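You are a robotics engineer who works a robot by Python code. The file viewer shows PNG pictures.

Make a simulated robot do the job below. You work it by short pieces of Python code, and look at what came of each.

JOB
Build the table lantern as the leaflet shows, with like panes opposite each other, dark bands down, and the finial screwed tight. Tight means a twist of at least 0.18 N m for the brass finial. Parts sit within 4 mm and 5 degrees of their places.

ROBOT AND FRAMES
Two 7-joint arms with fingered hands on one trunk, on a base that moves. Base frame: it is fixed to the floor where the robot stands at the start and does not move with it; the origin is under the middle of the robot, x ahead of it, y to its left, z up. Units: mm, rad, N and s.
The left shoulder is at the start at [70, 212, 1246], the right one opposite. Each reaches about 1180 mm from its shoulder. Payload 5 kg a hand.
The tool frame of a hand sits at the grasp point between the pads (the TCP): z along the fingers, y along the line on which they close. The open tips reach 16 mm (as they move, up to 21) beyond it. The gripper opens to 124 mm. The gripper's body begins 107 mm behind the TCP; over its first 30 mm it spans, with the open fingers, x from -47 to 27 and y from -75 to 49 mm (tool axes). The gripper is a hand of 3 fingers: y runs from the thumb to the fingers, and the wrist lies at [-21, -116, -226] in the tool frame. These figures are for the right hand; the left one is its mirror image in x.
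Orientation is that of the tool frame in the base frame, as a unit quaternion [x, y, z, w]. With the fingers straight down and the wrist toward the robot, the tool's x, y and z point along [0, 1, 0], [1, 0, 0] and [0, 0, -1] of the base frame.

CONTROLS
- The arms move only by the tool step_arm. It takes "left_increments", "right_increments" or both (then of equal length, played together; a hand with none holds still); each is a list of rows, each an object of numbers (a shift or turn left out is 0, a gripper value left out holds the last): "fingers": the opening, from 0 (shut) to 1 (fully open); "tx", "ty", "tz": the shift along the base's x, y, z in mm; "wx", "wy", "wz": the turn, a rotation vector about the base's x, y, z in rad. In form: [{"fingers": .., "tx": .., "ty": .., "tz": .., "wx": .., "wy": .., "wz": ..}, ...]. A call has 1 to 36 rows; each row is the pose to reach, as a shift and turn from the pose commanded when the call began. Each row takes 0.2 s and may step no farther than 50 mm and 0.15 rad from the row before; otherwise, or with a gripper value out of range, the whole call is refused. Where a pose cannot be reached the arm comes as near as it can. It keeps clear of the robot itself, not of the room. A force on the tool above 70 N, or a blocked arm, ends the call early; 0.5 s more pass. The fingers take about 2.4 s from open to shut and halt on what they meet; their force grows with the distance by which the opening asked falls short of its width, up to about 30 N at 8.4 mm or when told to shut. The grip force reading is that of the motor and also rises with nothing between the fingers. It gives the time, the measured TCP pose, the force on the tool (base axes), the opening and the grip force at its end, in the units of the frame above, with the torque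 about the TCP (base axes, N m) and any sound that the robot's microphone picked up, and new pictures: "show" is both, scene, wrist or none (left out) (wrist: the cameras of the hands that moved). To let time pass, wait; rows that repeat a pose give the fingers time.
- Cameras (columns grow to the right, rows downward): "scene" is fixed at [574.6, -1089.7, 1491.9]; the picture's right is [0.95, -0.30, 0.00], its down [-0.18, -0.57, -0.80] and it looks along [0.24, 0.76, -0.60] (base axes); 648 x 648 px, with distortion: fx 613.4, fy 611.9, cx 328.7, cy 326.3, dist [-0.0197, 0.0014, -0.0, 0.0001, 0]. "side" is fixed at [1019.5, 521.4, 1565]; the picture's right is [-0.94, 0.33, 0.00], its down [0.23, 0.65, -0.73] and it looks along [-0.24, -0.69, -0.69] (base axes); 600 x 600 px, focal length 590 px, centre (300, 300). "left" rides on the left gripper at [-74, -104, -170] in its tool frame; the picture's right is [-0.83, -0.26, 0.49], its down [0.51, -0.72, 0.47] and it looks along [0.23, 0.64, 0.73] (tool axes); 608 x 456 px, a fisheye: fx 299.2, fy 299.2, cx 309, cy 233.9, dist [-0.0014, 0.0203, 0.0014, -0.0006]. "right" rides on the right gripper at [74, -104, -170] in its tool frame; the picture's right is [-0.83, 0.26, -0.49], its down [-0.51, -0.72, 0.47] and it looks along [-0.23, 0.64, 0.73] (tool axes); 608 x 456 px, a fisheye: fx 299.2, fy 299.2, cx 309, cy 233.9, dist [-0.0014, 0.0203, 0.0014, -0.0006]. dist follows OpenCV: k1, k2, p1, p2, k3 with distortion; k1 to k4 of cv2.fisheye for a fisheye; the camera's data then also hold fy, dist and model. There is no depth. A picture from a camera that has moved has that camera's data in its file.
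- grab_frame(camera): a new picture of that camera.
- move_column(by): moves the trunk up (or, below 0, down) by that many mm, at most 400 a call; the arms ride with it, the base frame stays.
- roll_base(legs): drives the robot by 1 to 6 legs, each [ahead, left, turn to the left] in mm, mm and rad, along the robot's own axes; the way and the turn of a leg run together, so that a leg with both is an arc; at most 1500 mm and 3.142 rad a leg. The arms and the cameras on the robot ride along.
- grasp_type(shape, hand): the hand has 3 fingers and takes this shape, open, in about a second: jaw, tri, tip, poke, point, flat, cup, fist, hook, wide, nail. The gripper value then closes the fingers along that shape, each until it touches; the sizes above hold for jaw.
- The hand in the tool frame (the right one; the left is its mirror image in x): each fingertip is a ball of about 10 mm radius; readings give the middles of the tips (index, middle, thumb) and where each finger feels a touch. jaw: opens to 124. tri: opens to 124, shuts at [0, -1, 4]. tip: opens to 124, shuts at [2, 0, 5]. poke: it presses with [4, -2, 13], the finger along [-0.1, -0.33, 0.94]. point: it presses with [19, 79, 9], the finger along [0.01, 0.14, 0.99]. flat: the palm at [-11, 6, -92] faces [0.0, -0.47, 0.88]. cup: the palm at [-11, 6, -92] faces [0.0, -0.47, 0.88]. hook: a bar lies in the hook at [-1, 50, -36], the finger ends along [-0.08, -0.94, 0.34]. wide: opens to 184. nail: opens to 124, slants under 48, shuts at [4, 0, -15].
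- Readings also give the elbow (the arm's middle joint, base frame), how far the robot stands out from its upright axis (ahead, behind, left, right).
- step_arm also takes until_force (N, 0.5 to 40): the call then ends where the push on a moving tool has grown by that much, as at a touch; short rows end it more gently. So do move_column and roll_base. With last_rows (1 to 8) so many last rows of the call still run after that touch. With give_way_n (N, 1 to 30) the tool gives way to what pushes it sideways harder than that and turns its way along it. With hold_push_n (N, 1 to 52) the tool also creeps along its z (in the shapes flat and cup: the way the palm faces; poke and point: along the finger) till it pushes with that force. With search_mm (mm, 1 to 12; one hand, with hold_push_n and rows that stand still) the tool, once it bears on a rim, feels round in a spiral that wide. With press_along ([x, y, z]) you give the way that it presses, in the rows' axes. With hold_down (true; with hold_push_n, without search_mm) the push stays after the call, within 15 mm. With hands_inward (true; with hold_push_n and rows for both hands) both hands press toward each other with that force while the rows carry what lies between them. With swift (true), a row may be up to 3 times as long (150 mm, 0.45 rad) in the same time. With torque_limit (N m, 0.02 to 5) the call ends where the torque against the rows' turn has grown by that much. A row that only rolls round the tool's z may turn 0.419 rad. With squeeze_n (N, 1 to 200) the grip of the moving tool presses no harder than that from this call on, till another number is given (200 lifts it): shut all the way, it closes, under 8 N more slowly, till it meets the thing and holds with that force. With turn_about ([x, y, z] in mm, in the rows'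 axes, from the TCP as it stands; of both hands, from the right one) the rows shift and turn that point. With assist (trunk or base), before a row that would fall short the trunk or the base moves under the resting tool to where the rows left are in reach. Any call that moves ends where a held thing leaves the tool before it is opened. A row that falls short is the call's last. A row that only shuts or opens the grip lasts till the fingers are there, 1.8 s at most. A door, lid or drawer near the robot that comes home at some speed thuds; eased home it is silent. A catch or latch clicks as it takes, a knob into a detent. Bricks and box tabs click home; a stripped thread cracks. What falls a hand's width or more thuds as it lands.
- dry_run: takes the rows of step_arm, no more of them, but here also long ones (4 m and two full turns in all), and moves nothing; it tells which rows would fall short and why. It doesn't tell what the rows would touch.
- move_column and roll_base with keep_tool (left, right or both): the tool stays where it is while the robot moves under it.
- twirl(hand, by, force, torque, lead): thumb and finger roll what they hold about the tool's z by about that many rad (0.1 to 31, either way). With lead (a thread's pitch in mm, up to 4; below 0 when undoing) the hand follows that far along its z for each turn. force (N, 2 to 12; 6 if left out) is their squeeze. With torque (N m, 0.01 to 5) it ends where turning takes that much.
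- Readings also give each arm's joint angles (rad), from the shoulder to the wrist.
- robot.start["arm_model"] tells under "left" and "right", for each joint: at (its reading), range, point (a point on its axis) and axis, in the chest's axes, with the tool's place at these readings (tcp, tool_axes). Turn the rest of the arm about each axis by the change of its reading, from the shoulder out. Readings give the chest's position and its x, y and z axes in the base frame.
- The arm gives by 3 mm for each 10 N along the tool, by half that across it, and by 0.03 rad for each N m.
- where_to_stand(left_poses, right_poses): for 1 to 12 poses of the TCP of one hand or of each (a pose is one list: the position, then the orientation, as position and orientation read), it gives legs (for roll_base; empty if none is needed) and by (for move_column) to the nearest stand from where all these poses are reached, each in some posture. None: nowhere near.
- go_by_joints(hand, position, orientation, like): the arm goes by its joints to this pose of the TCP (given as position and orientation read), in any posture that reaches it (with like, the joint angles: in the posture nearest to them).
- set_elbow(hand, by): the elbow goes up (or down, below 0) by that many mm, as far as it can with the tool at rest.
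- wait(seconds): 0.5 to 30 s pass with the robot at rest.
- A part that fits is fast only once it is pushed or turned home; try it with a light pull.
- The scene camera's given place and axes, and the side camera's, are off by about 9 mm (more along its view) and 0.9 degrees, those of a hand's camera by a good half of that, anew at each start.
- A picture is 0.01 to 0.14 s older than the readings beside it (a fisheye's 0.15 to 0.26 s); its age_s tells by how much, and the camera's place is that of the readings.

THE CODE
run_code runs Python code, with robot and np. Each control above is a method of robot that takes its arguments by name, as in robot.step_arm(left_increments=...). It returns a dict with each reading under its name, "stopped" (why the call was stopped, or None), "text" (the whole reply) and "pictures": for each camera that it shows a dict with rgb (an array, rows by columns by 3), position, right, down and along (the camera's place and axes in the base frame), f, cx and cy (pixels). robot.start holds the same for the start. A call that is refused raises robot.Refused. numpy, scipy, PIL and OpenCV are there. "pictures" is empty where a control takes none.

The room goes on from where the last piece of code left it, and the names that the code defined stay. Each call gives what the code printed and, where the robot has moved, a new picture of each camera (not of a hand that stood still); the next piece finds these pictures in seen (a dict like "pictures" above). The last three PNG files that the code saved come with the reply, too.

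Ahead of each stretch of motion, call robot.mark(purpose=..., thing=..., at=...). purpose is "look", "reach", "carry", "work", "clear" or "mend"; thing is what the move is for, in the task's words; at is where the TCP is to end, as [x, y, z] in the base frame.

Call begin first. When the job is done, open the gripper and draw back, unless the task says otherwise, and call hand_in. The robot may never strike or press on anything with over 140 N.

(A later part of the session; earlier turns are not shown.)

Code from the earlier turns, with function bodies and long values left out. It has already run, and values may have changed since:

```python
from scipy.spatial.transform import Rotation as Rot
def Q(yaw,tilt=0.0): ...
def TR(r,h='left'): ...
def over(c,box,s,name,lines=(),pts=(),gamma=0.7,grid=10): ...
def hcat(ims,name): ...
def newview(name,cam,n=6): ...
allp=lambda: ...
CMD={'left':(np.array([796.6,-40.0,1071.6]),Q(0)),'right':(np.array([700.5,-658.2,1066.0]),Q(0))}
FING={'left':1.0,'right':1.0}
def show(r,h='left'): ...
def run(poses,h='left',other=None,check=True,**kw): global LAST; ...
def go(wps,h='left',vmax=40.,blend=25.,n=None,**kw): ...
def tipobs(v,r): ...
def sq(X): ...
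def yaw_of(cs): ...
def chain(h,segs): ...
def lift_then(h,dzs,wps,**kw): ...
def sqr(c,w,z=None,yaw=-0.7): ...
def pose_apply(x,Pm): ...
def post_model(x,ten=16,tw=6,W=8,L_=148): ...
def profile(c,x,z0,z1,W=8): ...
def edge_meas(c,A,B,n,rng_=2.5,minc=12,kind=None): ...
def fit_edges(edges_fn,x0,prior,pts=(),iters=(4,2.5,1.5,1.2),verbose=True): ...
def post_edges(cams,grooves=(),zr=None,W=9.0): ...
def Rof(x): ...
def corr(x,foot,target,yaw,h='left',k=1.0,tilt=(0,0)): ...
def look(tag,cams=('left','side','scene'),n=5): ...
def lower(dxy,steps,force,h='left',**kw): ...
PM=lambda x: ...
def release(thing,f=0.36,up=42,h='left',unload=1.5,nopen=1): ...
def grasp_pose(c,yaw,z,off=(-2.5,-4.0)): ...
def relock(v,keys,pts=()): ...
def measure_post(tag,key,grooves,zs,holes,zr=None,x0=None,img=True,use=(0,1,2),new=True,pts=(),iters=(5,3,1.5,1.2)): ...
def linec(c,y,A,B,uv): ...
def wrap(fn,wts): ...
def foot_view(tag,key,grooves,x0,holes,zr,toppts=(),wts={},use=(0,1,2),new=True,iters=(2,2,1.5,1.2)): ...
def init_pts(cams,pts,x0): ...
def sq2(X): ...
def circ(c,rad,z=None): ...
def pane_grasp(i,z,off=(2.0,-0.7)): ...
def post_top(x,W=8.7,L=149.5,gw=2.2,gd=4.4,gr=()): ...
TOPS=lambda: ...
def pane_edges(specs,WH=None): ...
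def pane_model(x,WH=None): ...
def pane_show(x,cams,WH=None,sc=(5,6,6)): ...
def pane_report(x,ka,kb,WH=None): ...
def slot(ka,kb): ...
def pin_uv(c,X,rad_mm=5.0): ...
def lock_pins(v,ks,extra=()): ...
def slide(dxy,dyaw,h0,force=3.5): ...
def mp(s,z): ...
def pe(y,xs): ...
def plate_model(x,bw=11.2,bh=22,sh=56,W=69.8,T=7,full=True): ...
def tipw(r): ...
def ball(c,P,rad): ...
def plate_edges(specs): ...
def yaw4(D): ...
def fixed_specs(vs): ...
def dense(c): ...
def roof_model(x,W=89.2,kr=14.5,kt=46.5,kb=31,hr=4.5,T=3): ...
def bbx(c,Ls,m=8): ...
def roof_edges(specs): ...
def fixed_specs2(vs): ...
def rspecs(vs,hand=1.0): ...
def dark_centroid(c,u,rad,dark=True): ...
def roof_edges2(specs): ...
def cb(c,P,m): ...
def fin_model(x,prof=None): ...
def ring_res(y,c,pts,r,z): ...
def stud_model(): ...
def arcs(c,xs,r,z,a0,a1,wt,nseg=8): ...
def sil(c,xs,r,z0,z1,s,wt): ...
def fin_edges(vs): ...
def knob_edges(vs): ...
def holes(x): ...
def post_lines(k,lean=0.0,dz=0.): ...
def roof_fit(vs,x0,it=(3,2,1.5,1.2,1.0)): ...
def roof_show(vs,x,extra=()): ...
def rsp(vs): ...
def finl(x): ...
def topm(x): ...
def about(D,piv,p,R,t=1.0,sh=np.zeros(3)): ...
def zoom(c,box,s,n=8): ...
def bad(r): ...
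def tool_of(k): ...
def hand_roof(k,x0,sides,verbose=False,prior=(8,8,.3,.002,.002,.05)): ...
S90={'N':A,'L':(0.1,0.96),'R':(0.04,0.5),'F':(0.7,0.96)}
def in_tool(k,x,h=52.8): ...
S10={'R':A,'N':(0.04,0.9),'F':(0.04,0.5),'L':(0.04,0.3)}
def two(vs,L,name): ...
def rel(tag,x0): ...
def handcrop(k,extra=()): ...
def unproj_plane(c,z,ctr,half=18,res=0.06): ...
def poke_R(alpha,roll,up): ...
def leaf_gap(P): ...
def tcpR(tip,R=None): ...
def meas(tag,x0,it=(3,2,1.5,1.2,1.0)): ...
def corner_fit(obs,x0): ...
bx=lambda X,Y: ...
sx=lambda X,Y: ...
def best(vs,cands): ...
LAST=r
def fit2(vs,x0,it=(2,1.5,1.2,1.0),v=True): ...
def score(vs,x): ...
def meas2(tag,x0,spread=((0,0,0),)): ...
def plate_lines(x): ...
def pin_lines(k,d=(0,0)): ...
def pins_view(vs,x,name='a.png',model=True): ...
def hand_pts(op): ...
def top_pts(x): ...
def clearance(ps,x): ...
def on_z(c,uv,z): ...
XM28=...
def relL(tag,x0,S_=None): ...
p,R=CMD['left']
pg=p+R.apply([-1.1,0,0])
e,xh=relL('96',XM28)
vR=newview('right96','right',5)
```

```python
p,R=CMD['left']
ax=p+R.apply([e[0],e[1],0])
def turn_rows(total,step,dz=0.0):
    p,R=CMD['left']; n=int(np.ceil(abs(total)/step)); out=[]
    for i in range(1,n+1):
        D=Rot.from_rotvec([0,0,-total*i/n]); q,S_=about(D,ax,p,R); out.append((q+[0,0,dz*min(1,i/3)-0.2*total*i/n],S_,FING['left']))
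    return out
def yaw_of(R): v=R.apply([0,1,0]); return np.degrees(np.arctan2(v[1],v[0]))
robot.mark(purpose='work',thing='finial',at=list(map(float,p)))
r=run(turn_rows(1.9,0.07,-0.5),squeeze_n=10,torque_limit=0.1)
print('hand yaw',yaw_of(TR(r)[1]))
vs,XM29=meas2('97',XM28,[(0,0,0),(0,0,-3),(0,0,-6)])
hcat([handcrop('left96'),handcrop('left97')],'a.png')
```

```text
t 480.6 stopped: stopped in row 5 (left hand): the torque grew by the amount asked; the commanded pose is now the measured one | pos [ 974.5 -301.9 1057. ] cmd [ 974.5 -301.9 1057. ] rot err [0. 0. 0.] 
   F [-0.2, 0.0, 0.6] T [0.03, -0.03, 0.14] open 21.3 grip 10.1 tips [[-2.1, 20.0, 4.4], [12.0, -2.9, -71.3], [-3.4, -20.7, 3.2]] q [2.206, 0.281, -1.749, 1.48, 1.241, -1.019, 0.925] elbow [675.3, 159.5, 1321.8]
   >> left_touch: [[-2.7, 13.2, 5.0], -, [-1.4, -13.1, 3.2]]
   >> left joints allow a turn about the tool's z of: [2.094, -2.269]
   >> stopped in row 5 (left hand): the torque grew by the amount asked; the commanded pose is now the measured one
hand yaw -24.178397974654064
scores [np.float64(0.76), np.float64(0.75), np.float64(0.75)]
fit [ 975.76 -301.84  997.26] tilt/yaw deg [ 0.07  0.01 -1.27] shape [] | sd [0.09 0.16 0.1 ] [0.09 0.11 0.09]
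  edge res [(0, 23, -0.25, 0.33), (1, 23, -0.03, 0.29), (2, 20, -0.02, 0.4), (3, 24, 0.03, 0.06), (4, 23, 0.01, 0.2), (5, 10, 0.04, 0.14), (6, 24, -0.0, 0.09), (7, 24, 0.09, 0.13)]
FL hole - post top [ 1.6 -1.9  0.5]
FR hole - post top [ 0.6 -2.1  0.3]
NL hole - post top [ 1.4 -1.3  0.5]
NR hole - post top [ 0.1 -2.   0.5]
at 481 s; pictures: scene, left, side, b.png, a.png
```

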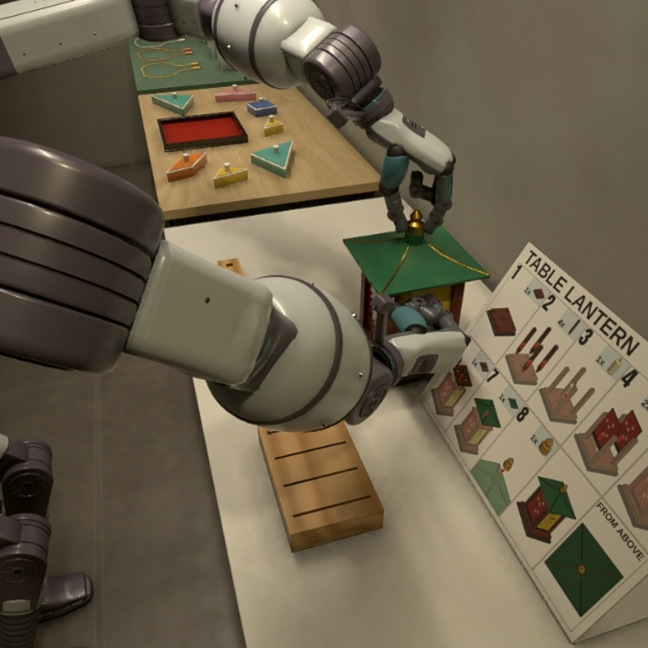

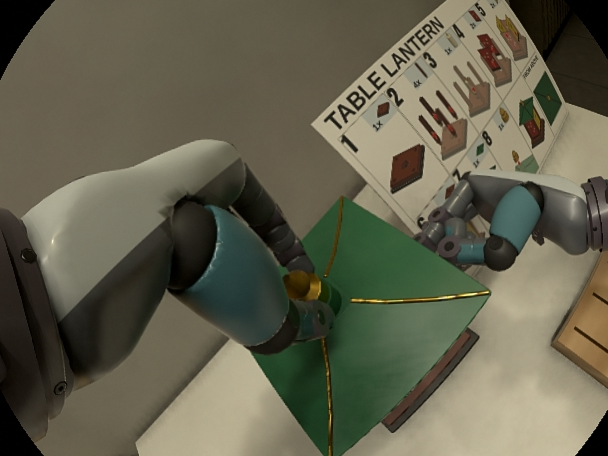

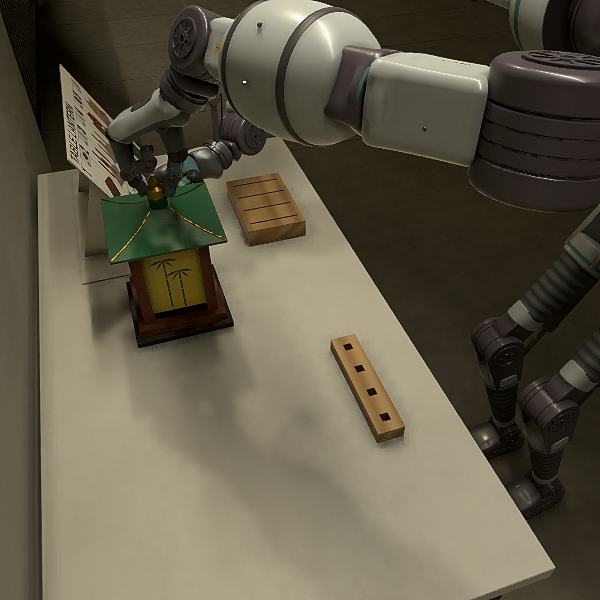

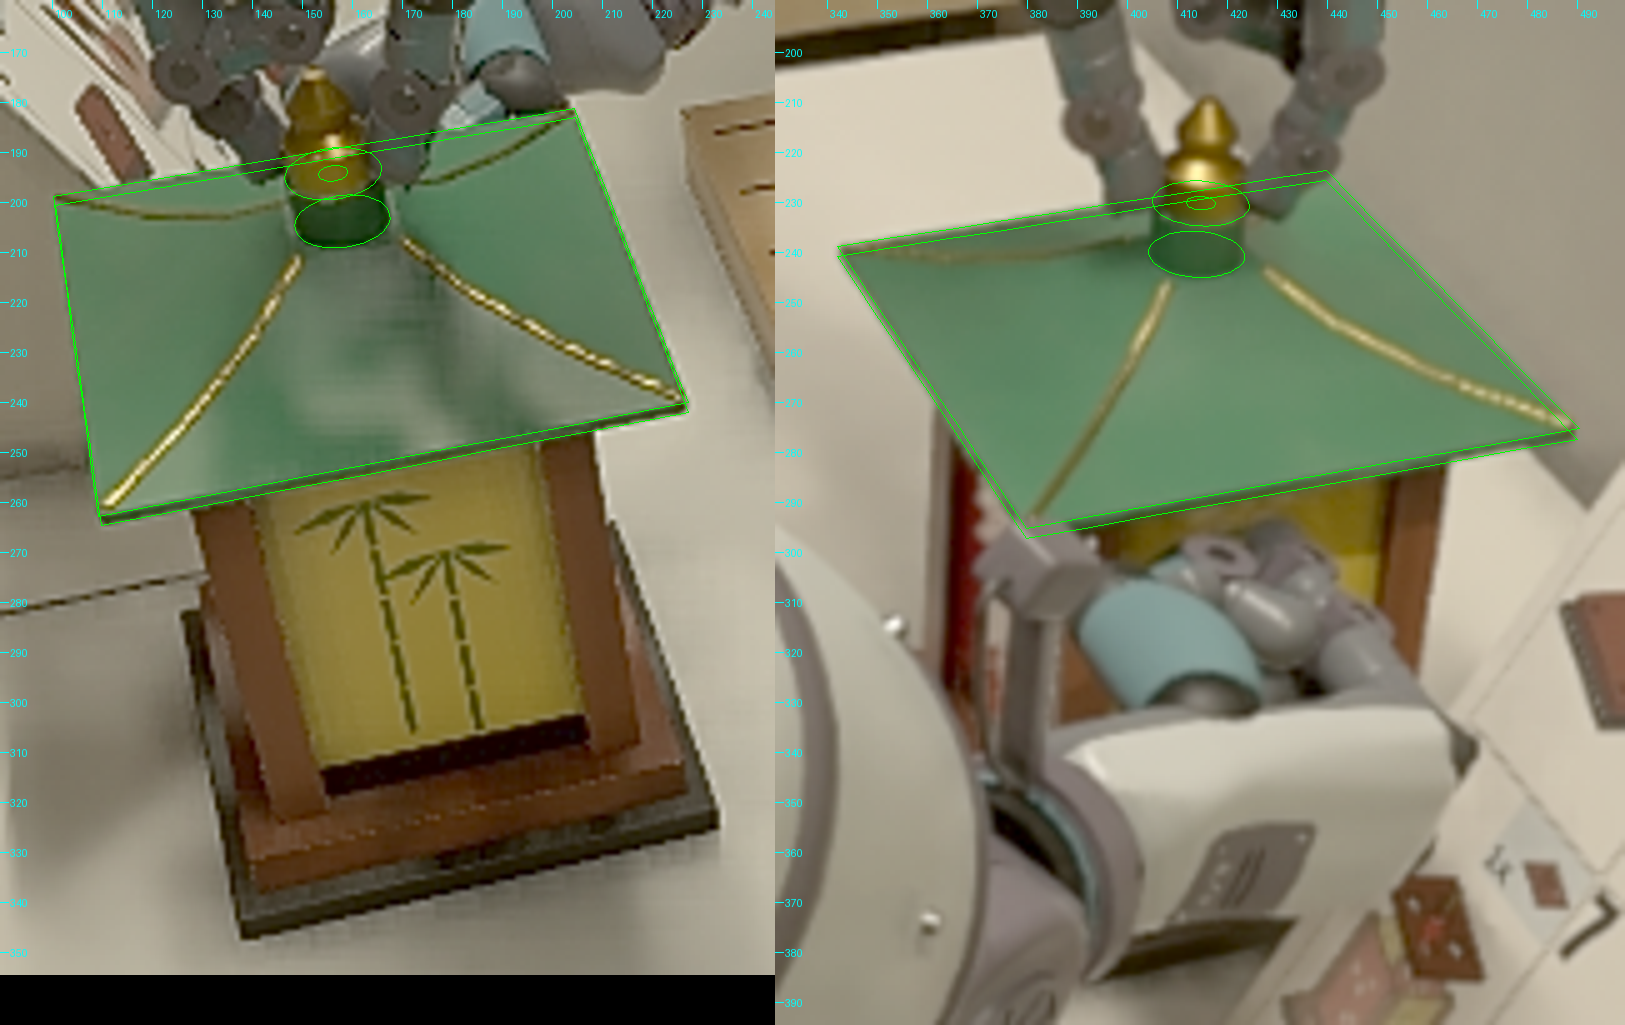

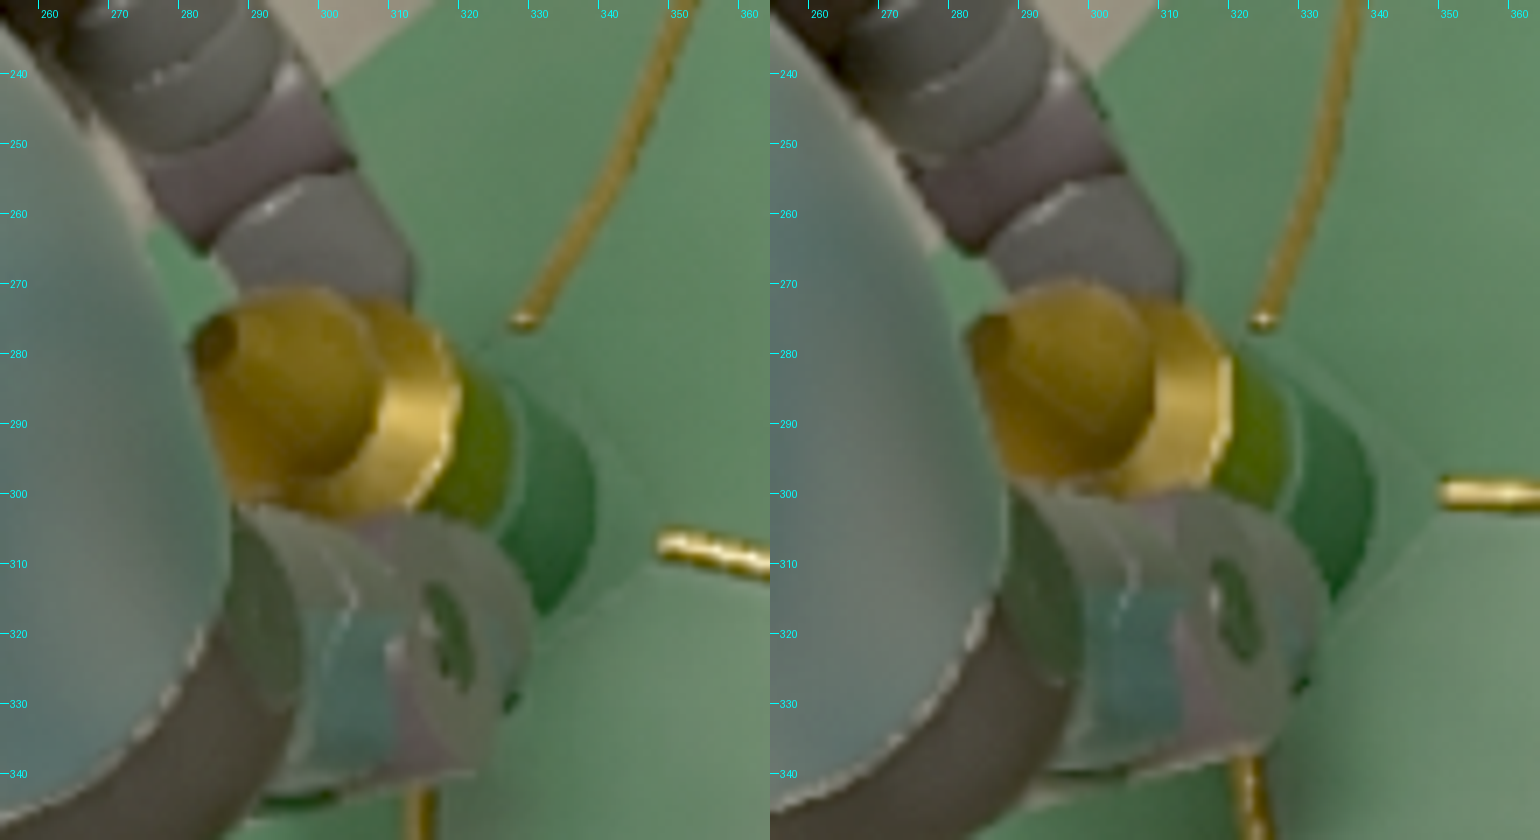

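```python
p,R=CMD['left']
ax=np.array([974.9,-300.8,p[2]])+ (p-TR(LAST)[0])*0
e,xh=relL('98',XM29,S10)
ax=p+R.apply([e[0],e[1],0])
FING['left']=0.115
rows0=[(p+[0,0,-0.7],R,0.115)]
ps=turn_rows(0.42,0.035,-1.4)
FING['left']=0.15
robot.mark(purpose='work',thing='finial',at=list(map(float,p)))
r=run(rows0+ps,squeeze_n=14,torque_limit=0.12,check=False)
print('hand yaw',yaw_of(TR(r)[1]))
vs,XM30=meas2('98',XM29,[(0,0,0),(0,0,-2),(0,0,-4)])
hcat([handcrop('left97'),handcrop('left98')],'a.png')
```

```text
collar in tool [-0.81  0.05  5.02] roof [ 975.   -301.87  998.17] -1.19
t 483.0 stopped: stopped in row 8 (left hand): the held thing left the tool; the commanded pose is now the measured one | pos [ 976.4 -300.8 1058.6] cmd [ 976.4 -300.8 1058.6] rot err [0. 0. 0.] 
   F [0.6, 0.4, 0.6] T [0.04, -0.03, 0.02] open 11.7 grip 0.0 tips [[-3.0, 18.6, 6.3], [13.6, -5.2, -57.6], [0.6, -19.2, 3.8]] q [2.176, 0.305, -1.71, 1.459, 1.323, -0.951, 0.675] elbow [673.5, 167.9, 1311.0]
   >> left_touch: [[-5.7, 11.4, 5.5], -, [-4.4, -13.9, 3.0]]
   >> left joints allow a turn about the tool's z of: [1.92, -2.443]
   >> stopped in row 8 (left hand): the held thing left the tool; the commanded pose is now the measured one
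hand yaw -34.618551239613
scores [np.float64(0.78), np.float64(0.78), np.float64(0.78)]
fit [ 971.95 -307.05  997.59] tilt/yaw deg [0.06 0.15 0.99] shape [] | sd [0.1  0.15 0.09] [0.08 0.11 0.1 ]
  edge res [(0, 24, -0.21, 0.43), (1, 23, 0.03, 0.35), (2, 21, -0.04, 0.27), (3, 24, 0.07, 0.06), (4, 23, 0.02, 0.38), (5, 12, -0.02, 0.14), (6, 24, 0.01, 0.09), (7, 24, 0.02, 0.23)]
FL hole - post top [-4.4 -5.   0.7]
FR hole - post top [-1.1 -5.1  0.5]
NL hole - post top [-4.6 -8.7  1. ]
NR hole - post top [-1.6 -9.4  1. ]
at 483 s; pictures: scene, left, side, b.png, a.png
```

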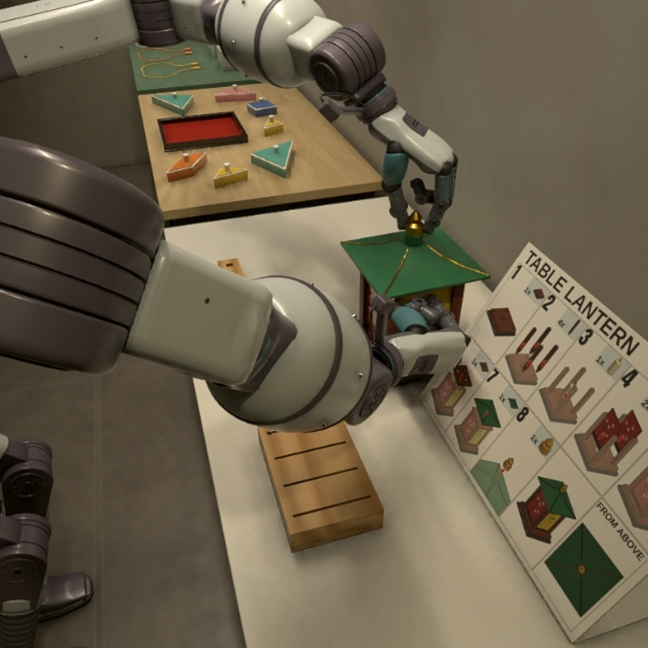

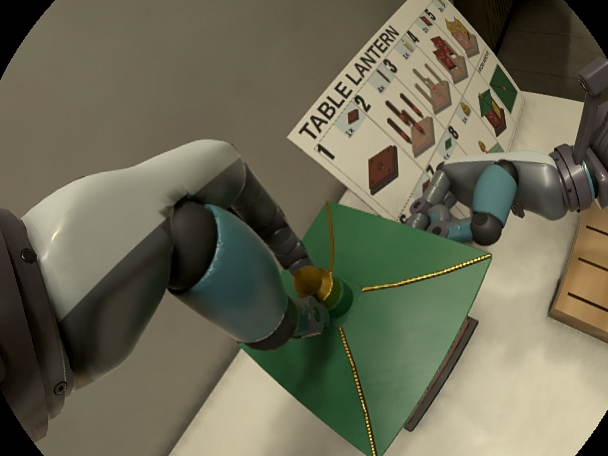

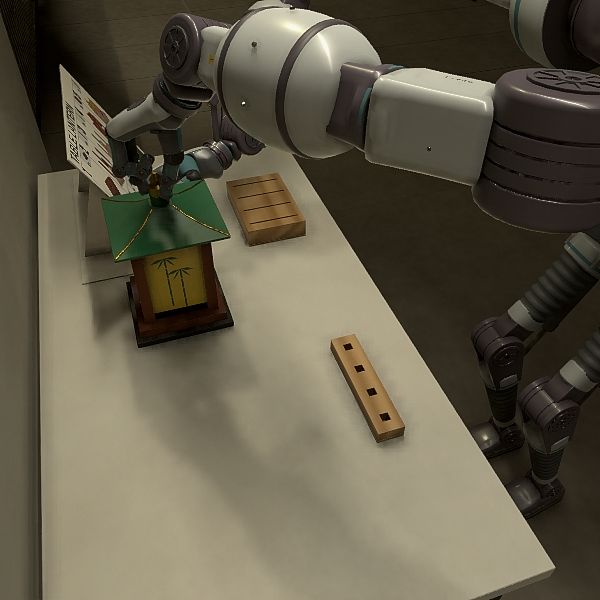

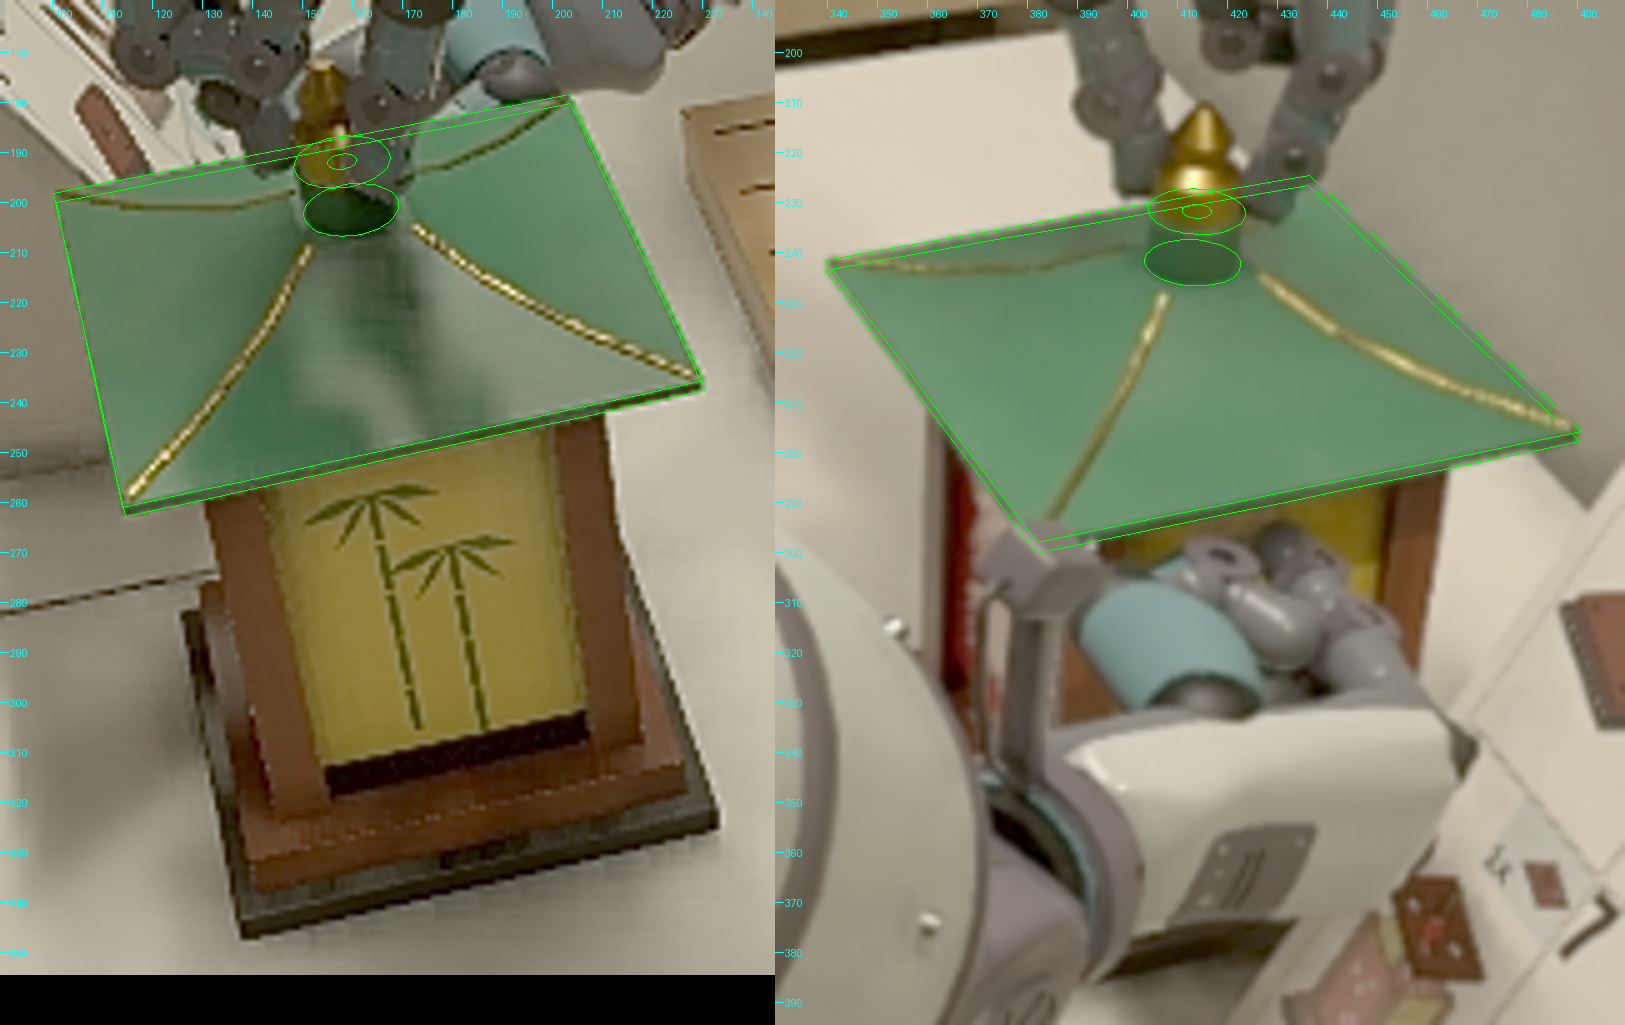

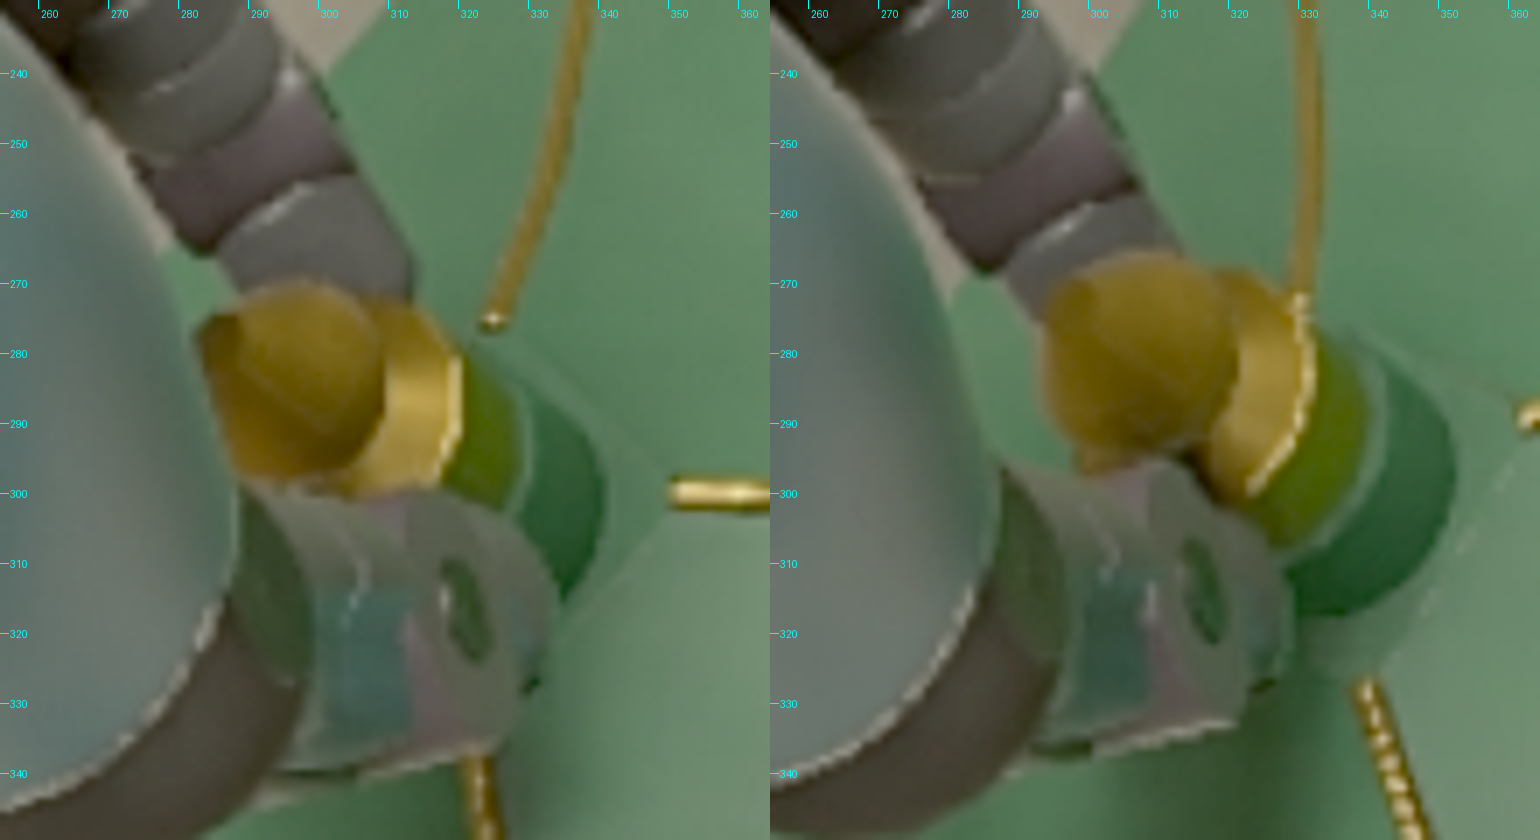

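```python
import inspect
robot.mark(purpose="mend",thing="brass finial: open the slipped pinch",at=[976.4,-300.8,1058.6])
p,R=CMD['left']
r=run([(p,R,f) for f in (0.18,0.25,0.32,0.40,0.40)],'left')
vs,XM31=meas2('99',XM28,spread=((0,0,0),(-2,-4,0)))
print(XM31[:3],np.degrees(XM31[3:]))
```

```text
t 485.4 stopped: None | pos [ 976.7 -300.3 1058.6] cmd [ 976.4 -300.8 1058.6] rot err [-0.05  0.1   0.05] 
   F [-0.4, 0.0, -0.3] T [0.0, 0.02, -0.04] open 47.1 grip 0.0 tips [[0.5, 33.4, 5.0], [13.6, -5.2, -57.6], [-0.3, -34.9, 3.3]] q [2.178, 0.305, -1.71, 1.459, 1.321, -0.951, 0.677] elbow [673.5, 167.9, 1311.0]
   >> left_mean force: [0.09, 0.3, 0.11]
   >> left joints allow a turn about the tool's z of: [1.92, -2.443]
scores [np.float64(0.76), np.float64(0.76)]
fit [ 973.95 -301.88  997.08] tilt/yaw deg [-0.01  0.1   1.08] shape [] | sd [0.1  0.16 0.1 ] [0.08 0.1  0.1 ]
  edge res [(0, 23, -0.26, 0.27), (1, 22, -0.01, 0.22), (2, 21, 0.01, 0.37), (3, 24, 0.06, 0.07), (4, 22, 0.05, 0.23), (5, 10, 0.06, 0.16), (6, 24, 0.01, 0.08), (7, 23, 0.04, 0.06)]
FL hole - post top [-2.4  0.3  0.2]
FR hole - post top [1.  0.1 0.1]
NL hole - post top [-2.7 -3.6  0.4]
NR hole - post top [ 0.5 -4.3  0.5]
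[ 973.95 -301.88  997.08] [-0.01  0.1   1.08]
at 485 s; pictures: scene, left, side, b.png, a.png
```

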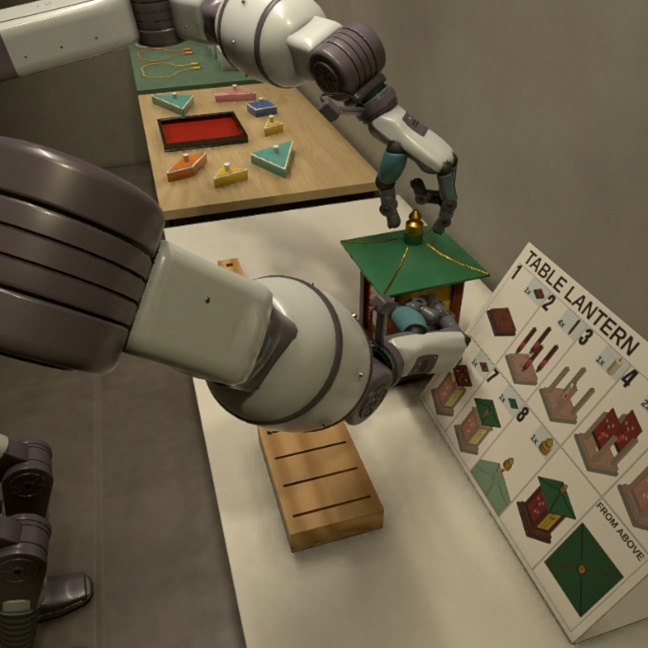

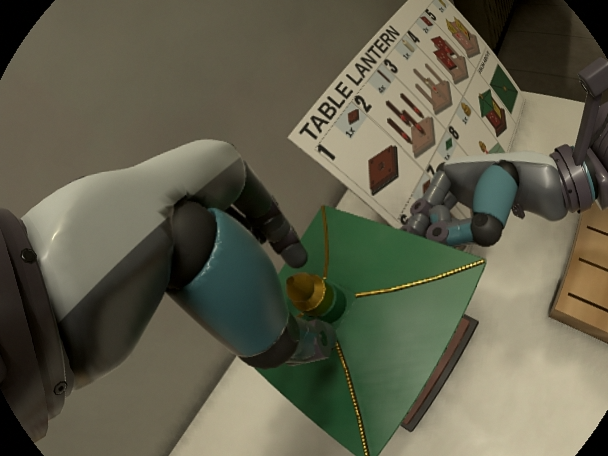

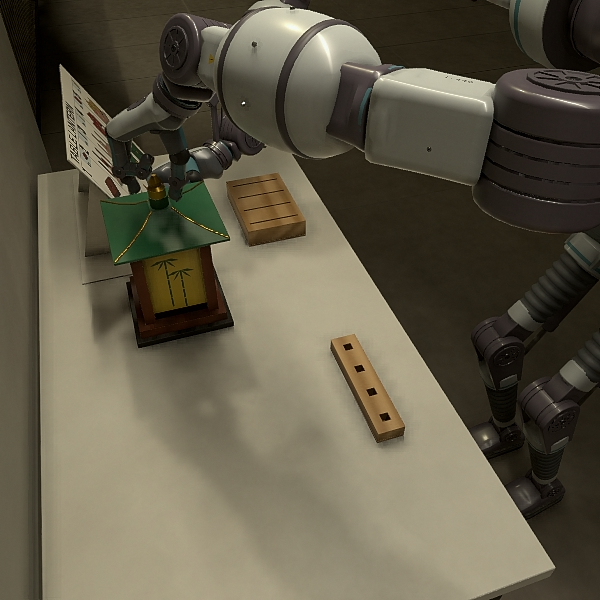

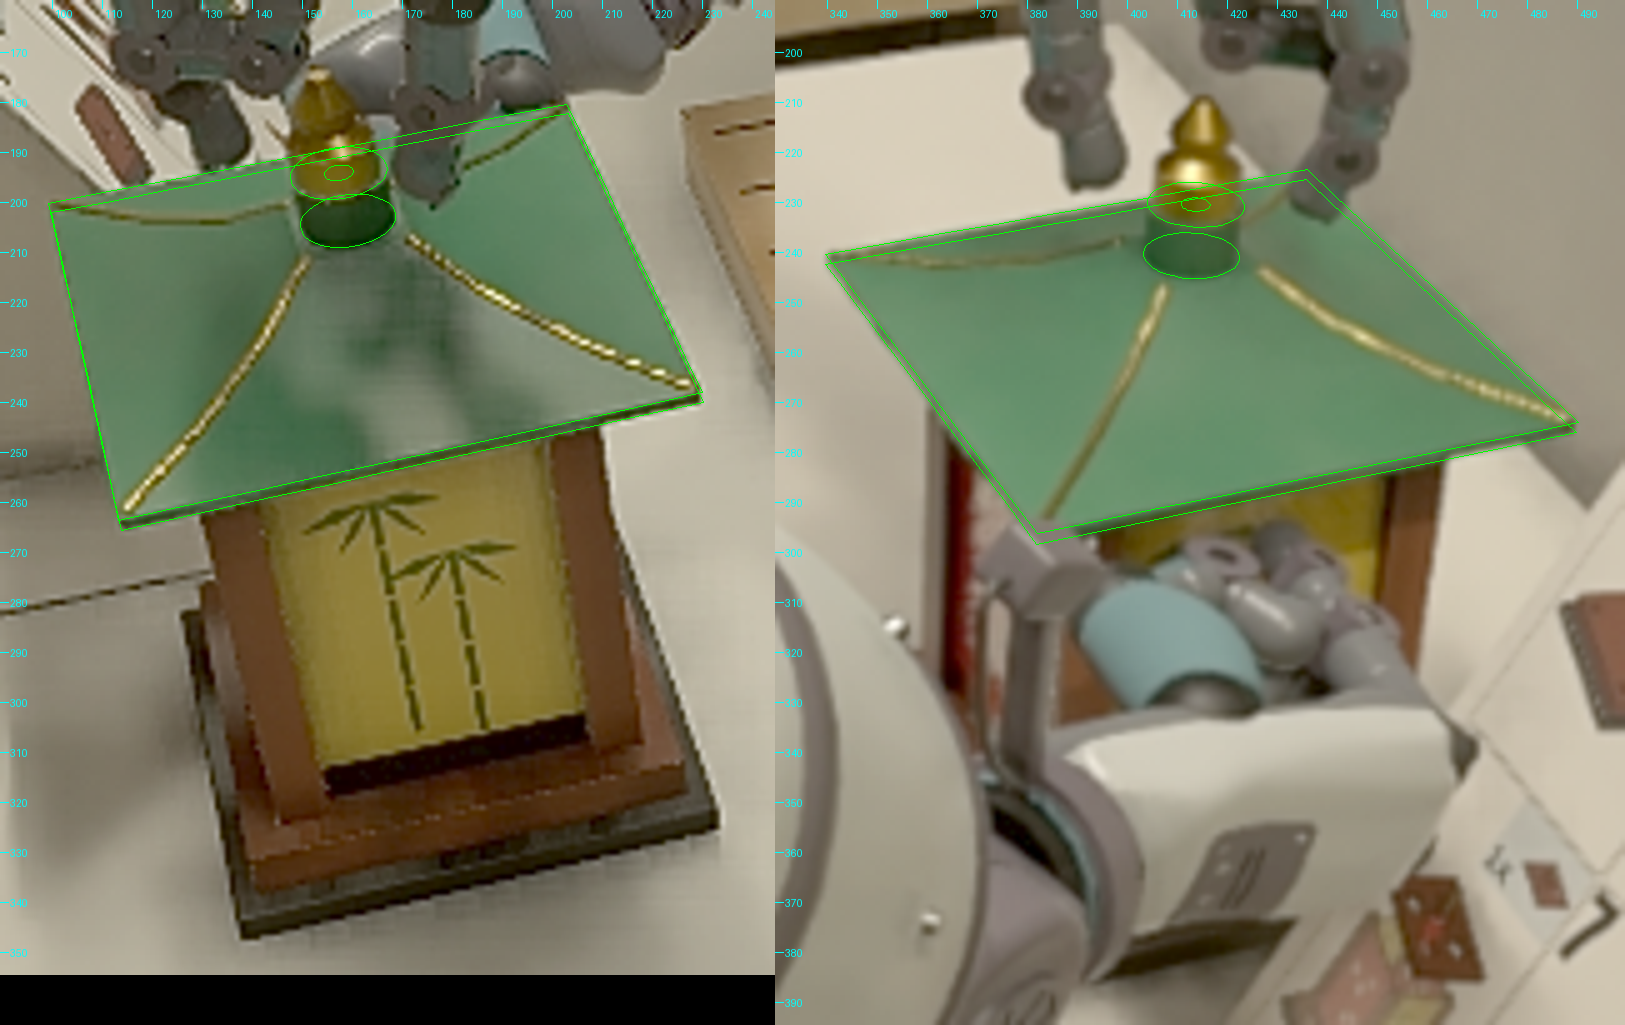

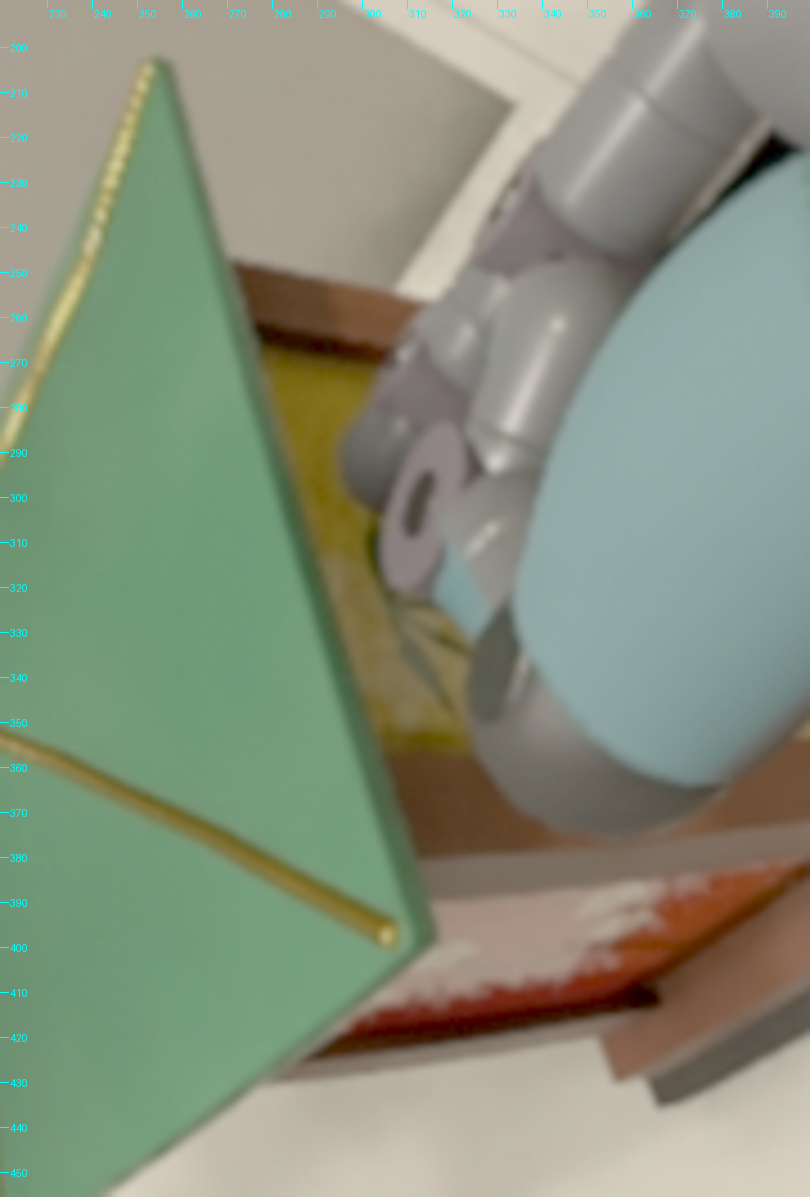

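```python
print(S10); print(S90)
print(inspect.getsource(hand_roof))
e,xh=relL('99b',XM31,S10)
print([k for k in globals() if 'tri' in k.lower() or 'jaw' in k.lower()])
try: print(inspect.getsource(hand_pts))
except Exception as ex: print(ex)
handcrop('left99b').save('a.png') if hasattr(handcrop('left99b'),'save') else None
```

```text
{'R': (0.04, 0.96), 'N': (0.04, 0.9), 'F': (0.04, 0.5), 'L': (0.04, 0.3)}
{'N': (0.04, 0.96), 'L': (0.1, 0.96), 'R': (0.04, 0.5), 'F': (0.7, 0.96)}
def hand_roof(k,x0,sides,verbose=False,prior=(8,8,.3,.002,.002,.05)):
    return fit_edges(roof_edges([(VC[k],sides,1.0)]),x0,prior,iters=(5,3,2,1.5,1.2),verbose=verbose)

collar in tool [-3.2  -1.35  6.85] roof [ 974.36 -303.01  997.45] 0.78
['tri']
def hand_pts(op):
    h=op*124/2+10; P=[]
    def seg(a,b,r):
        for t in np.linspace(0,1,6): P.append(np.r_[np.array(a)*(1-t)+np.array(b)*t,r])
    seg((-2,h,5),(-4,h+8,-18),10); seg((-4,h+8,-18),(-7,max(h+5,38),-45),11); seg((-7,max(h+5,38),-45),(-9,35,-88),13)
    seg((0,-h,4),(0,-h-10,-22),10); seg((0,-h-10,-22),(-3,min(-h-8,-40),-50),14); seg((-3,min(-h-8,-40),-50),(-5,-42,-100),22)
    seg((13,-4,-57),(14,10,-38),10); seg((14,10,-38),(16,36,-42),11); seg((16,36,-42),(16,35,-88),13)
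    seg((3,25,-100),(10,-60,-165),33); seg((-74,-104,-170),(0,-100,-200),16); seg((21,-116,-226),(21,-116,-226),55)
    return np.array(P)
at 485 s; pictures: a.png
```

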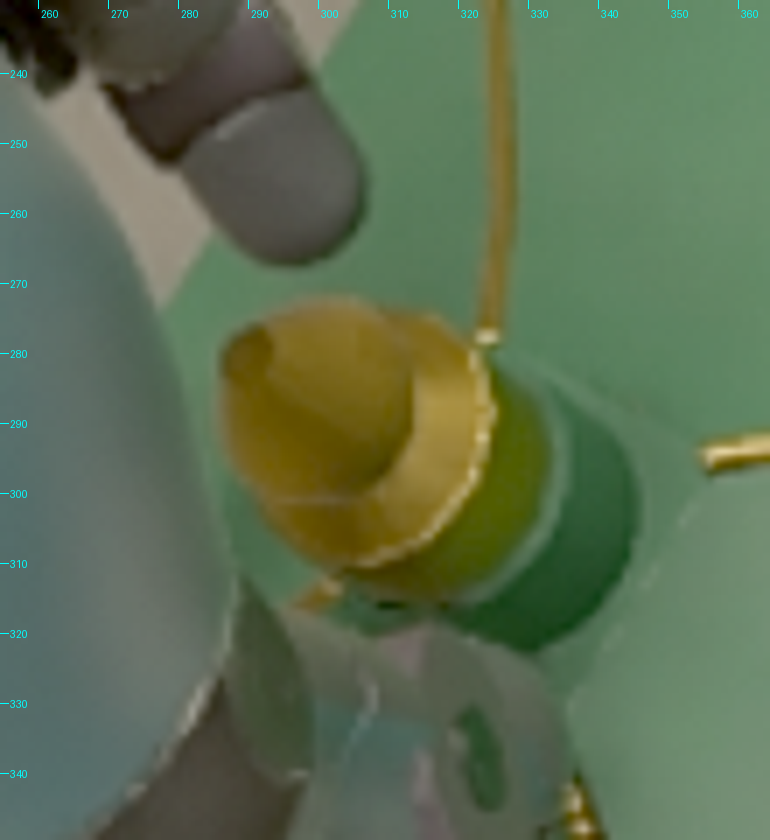

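```python
p,R=CMD['left']
R=Q(yaw_of(R)) if True else R
print(yaw_of(R))
tgt=p+R.apply([-3.2,-1.85,1.55])
robot.mark(purpose="mend",thing="brass finial: lift clear to change to a three-finger grip",at=[float(tgt[0]),float(tgt[1]),1104.])
r=go([(np.r_[tgt[:2],1104.],R,0.55)],'left',vmax=20)
r=robot.grasp_type(shape='tri',hand='left'); LAST=r; FING['left']=1.0; show(r)
robot.mark(purpose="reach",thing="brass finial",at=[float(v) for v in tgt])
r=go([(np.r_[tgt[:2],1078.],R,0.58),(tgt,R,0.40)],'left',vmax=8,blend=5,until_force=4)
e,xh=relL('100',XM31,S10)
handcrop('left100').save('a.png')
```

```text
-34.618551239613
t 486.8 stopped: None | pos [ 973.9 -301.9 1102.9] cmd [ 973.06 -302.38 1104.  ] rot err [ 0.21 -0.15  0.16] 
   F [-0.2, -0.8, 0.9] T [-0.03, 0.0, -0.01] open 65.8 grip 0.1 tips [[0.5, 42.5, 5.4], [13.6, -5.2, -57.6], [-1.0, -44.1, 3.1]] q [2.213, 0.304, -1.677, 1.452, 1.377, -1.002, 0.649] elbow [670.2, 165.7, 1333.2]
   >> left joints allow a turn about the tool's z of: [1.745, -2.443]
t 487.7 stopped: None | pos [ 973.9 -302.1 1102.7] cmd [ 973.06 -302.38 1104.  ] rot err [ 0.21 -0.15  0.16] 
   F [0.2, -0.3, -0.1] T [0.0, -0.02, 0.01] open 121.3 grip 0.1 tips [[-11.8, 70.8, 3.7], [12.5, 66.2, 5.3], [-0.2, -71.5, 1.9]] q [2.211, 0.304, -1.677, 1.452, 1.377, -1.002, 0.648] elbow [667.6, 165.2, 1335.3]
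t 490.3 stopped: None | pos [ 972.8 -303.4 1054.6] cmd [ 973.06 -302.38 1057.05] rot err [ 0.21 -0.15  0.06] 
   F [-0.7, -0.9, -1.0] T [-0.03, 0.02, -0.01] open 50.3 grip 0.1 tips [[-12.3, 32.4, 3.3], [12.6, 33.8, 5.5], [-0.1, -34.9, 3.2]] q [2.173, 0.302, -1.709, 1.461, 1.323, -0.956, 0.681] elbow [675.6, 168.0, 1308.7]
   >> left joints allow a turn about the tool's z of: [1.92, -2.443]
collar in tool [0.54 0.42 4.6 ] roof [ 974.54 -301.24  996.97] 0.77
at 490 s; pictures: scene, left, side, a.png
```

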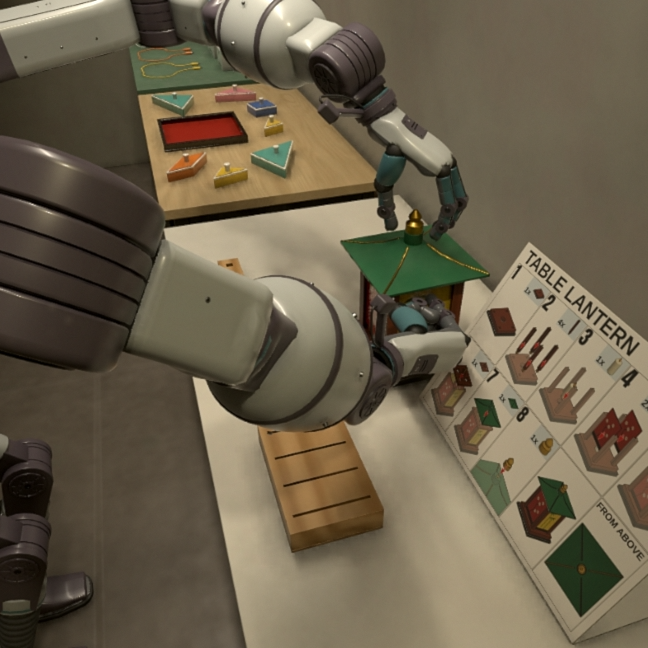

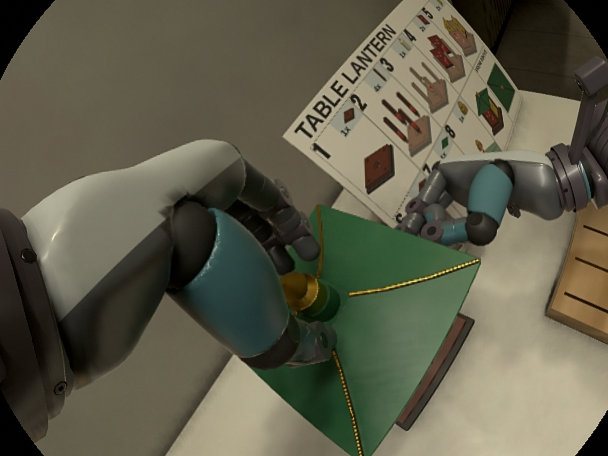

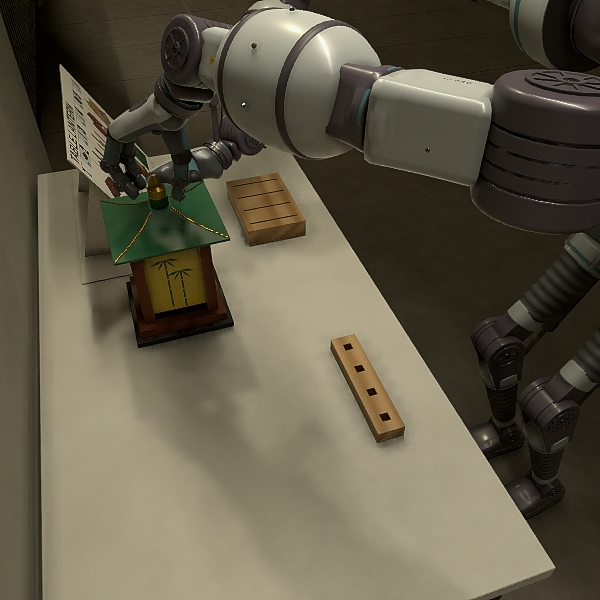

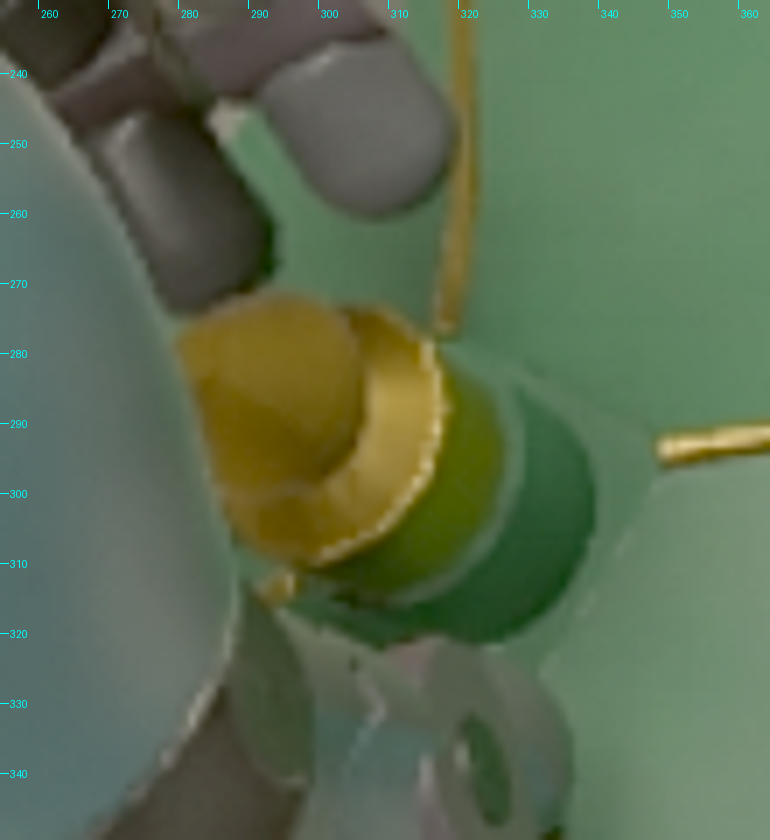

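```python
p,R=CMD['left']
p2=p+[0,0,0.8]
robot.mark(purpose="reach",thing="brass finial",at=[float(v) for v in p2])
r=run([(p2,R,f) for f in (0.33,0.27,0.22,0.18,0.15,0.15,0.15)],'left',squeeze_n=8)
print(r['left_touch'], r.get('left_mean force'))
e,xh=relL('101',XM31,S10)
handcrop('left101').save('a.png')
```

```text
t 493.9 stopped: None | pos [ 972.6 -303.4 1056.7] cmd [ 973.06 -302.38 1057.85] rot err [ 0.21 -0.15  0.16] 
   F [-1.8, 0.4, 0.4] T [-0.02, 0.06, 0.02] open 24.8 grip 8.1 tips [[-12.2, 19.9, 4.2], [11.6, 21.0, 3.9], [-0.2, -19.5, 3.8]] q [2.173, 0.302, -1.707, 1.459, 1.325, -0.958, 0.677] elbow [672.3, 166.7, 1310.8]
   >> left_mean force: [-0.6, 0.37, -0.1]
   >> left_touch: [[-8.2, 12.9, 3.7], [8.9, 14.4, 4.6], [1.0, -10.8, 2.9]]
   >> left joints allow a turn about the tool's z of: [1.92, -2.443]
[[-8.2, 12.9, 3.7], [8.9, 14.4, 4.6], [1.0, -10.8, 2.9]] [-0.6, 0.37, -0.1]
collar in tool [0.19 4.09 5.15] roof [ 976.75 -303.63  997.22] 0.59
at 494 s; pictures: scene, left, side, a.png
```

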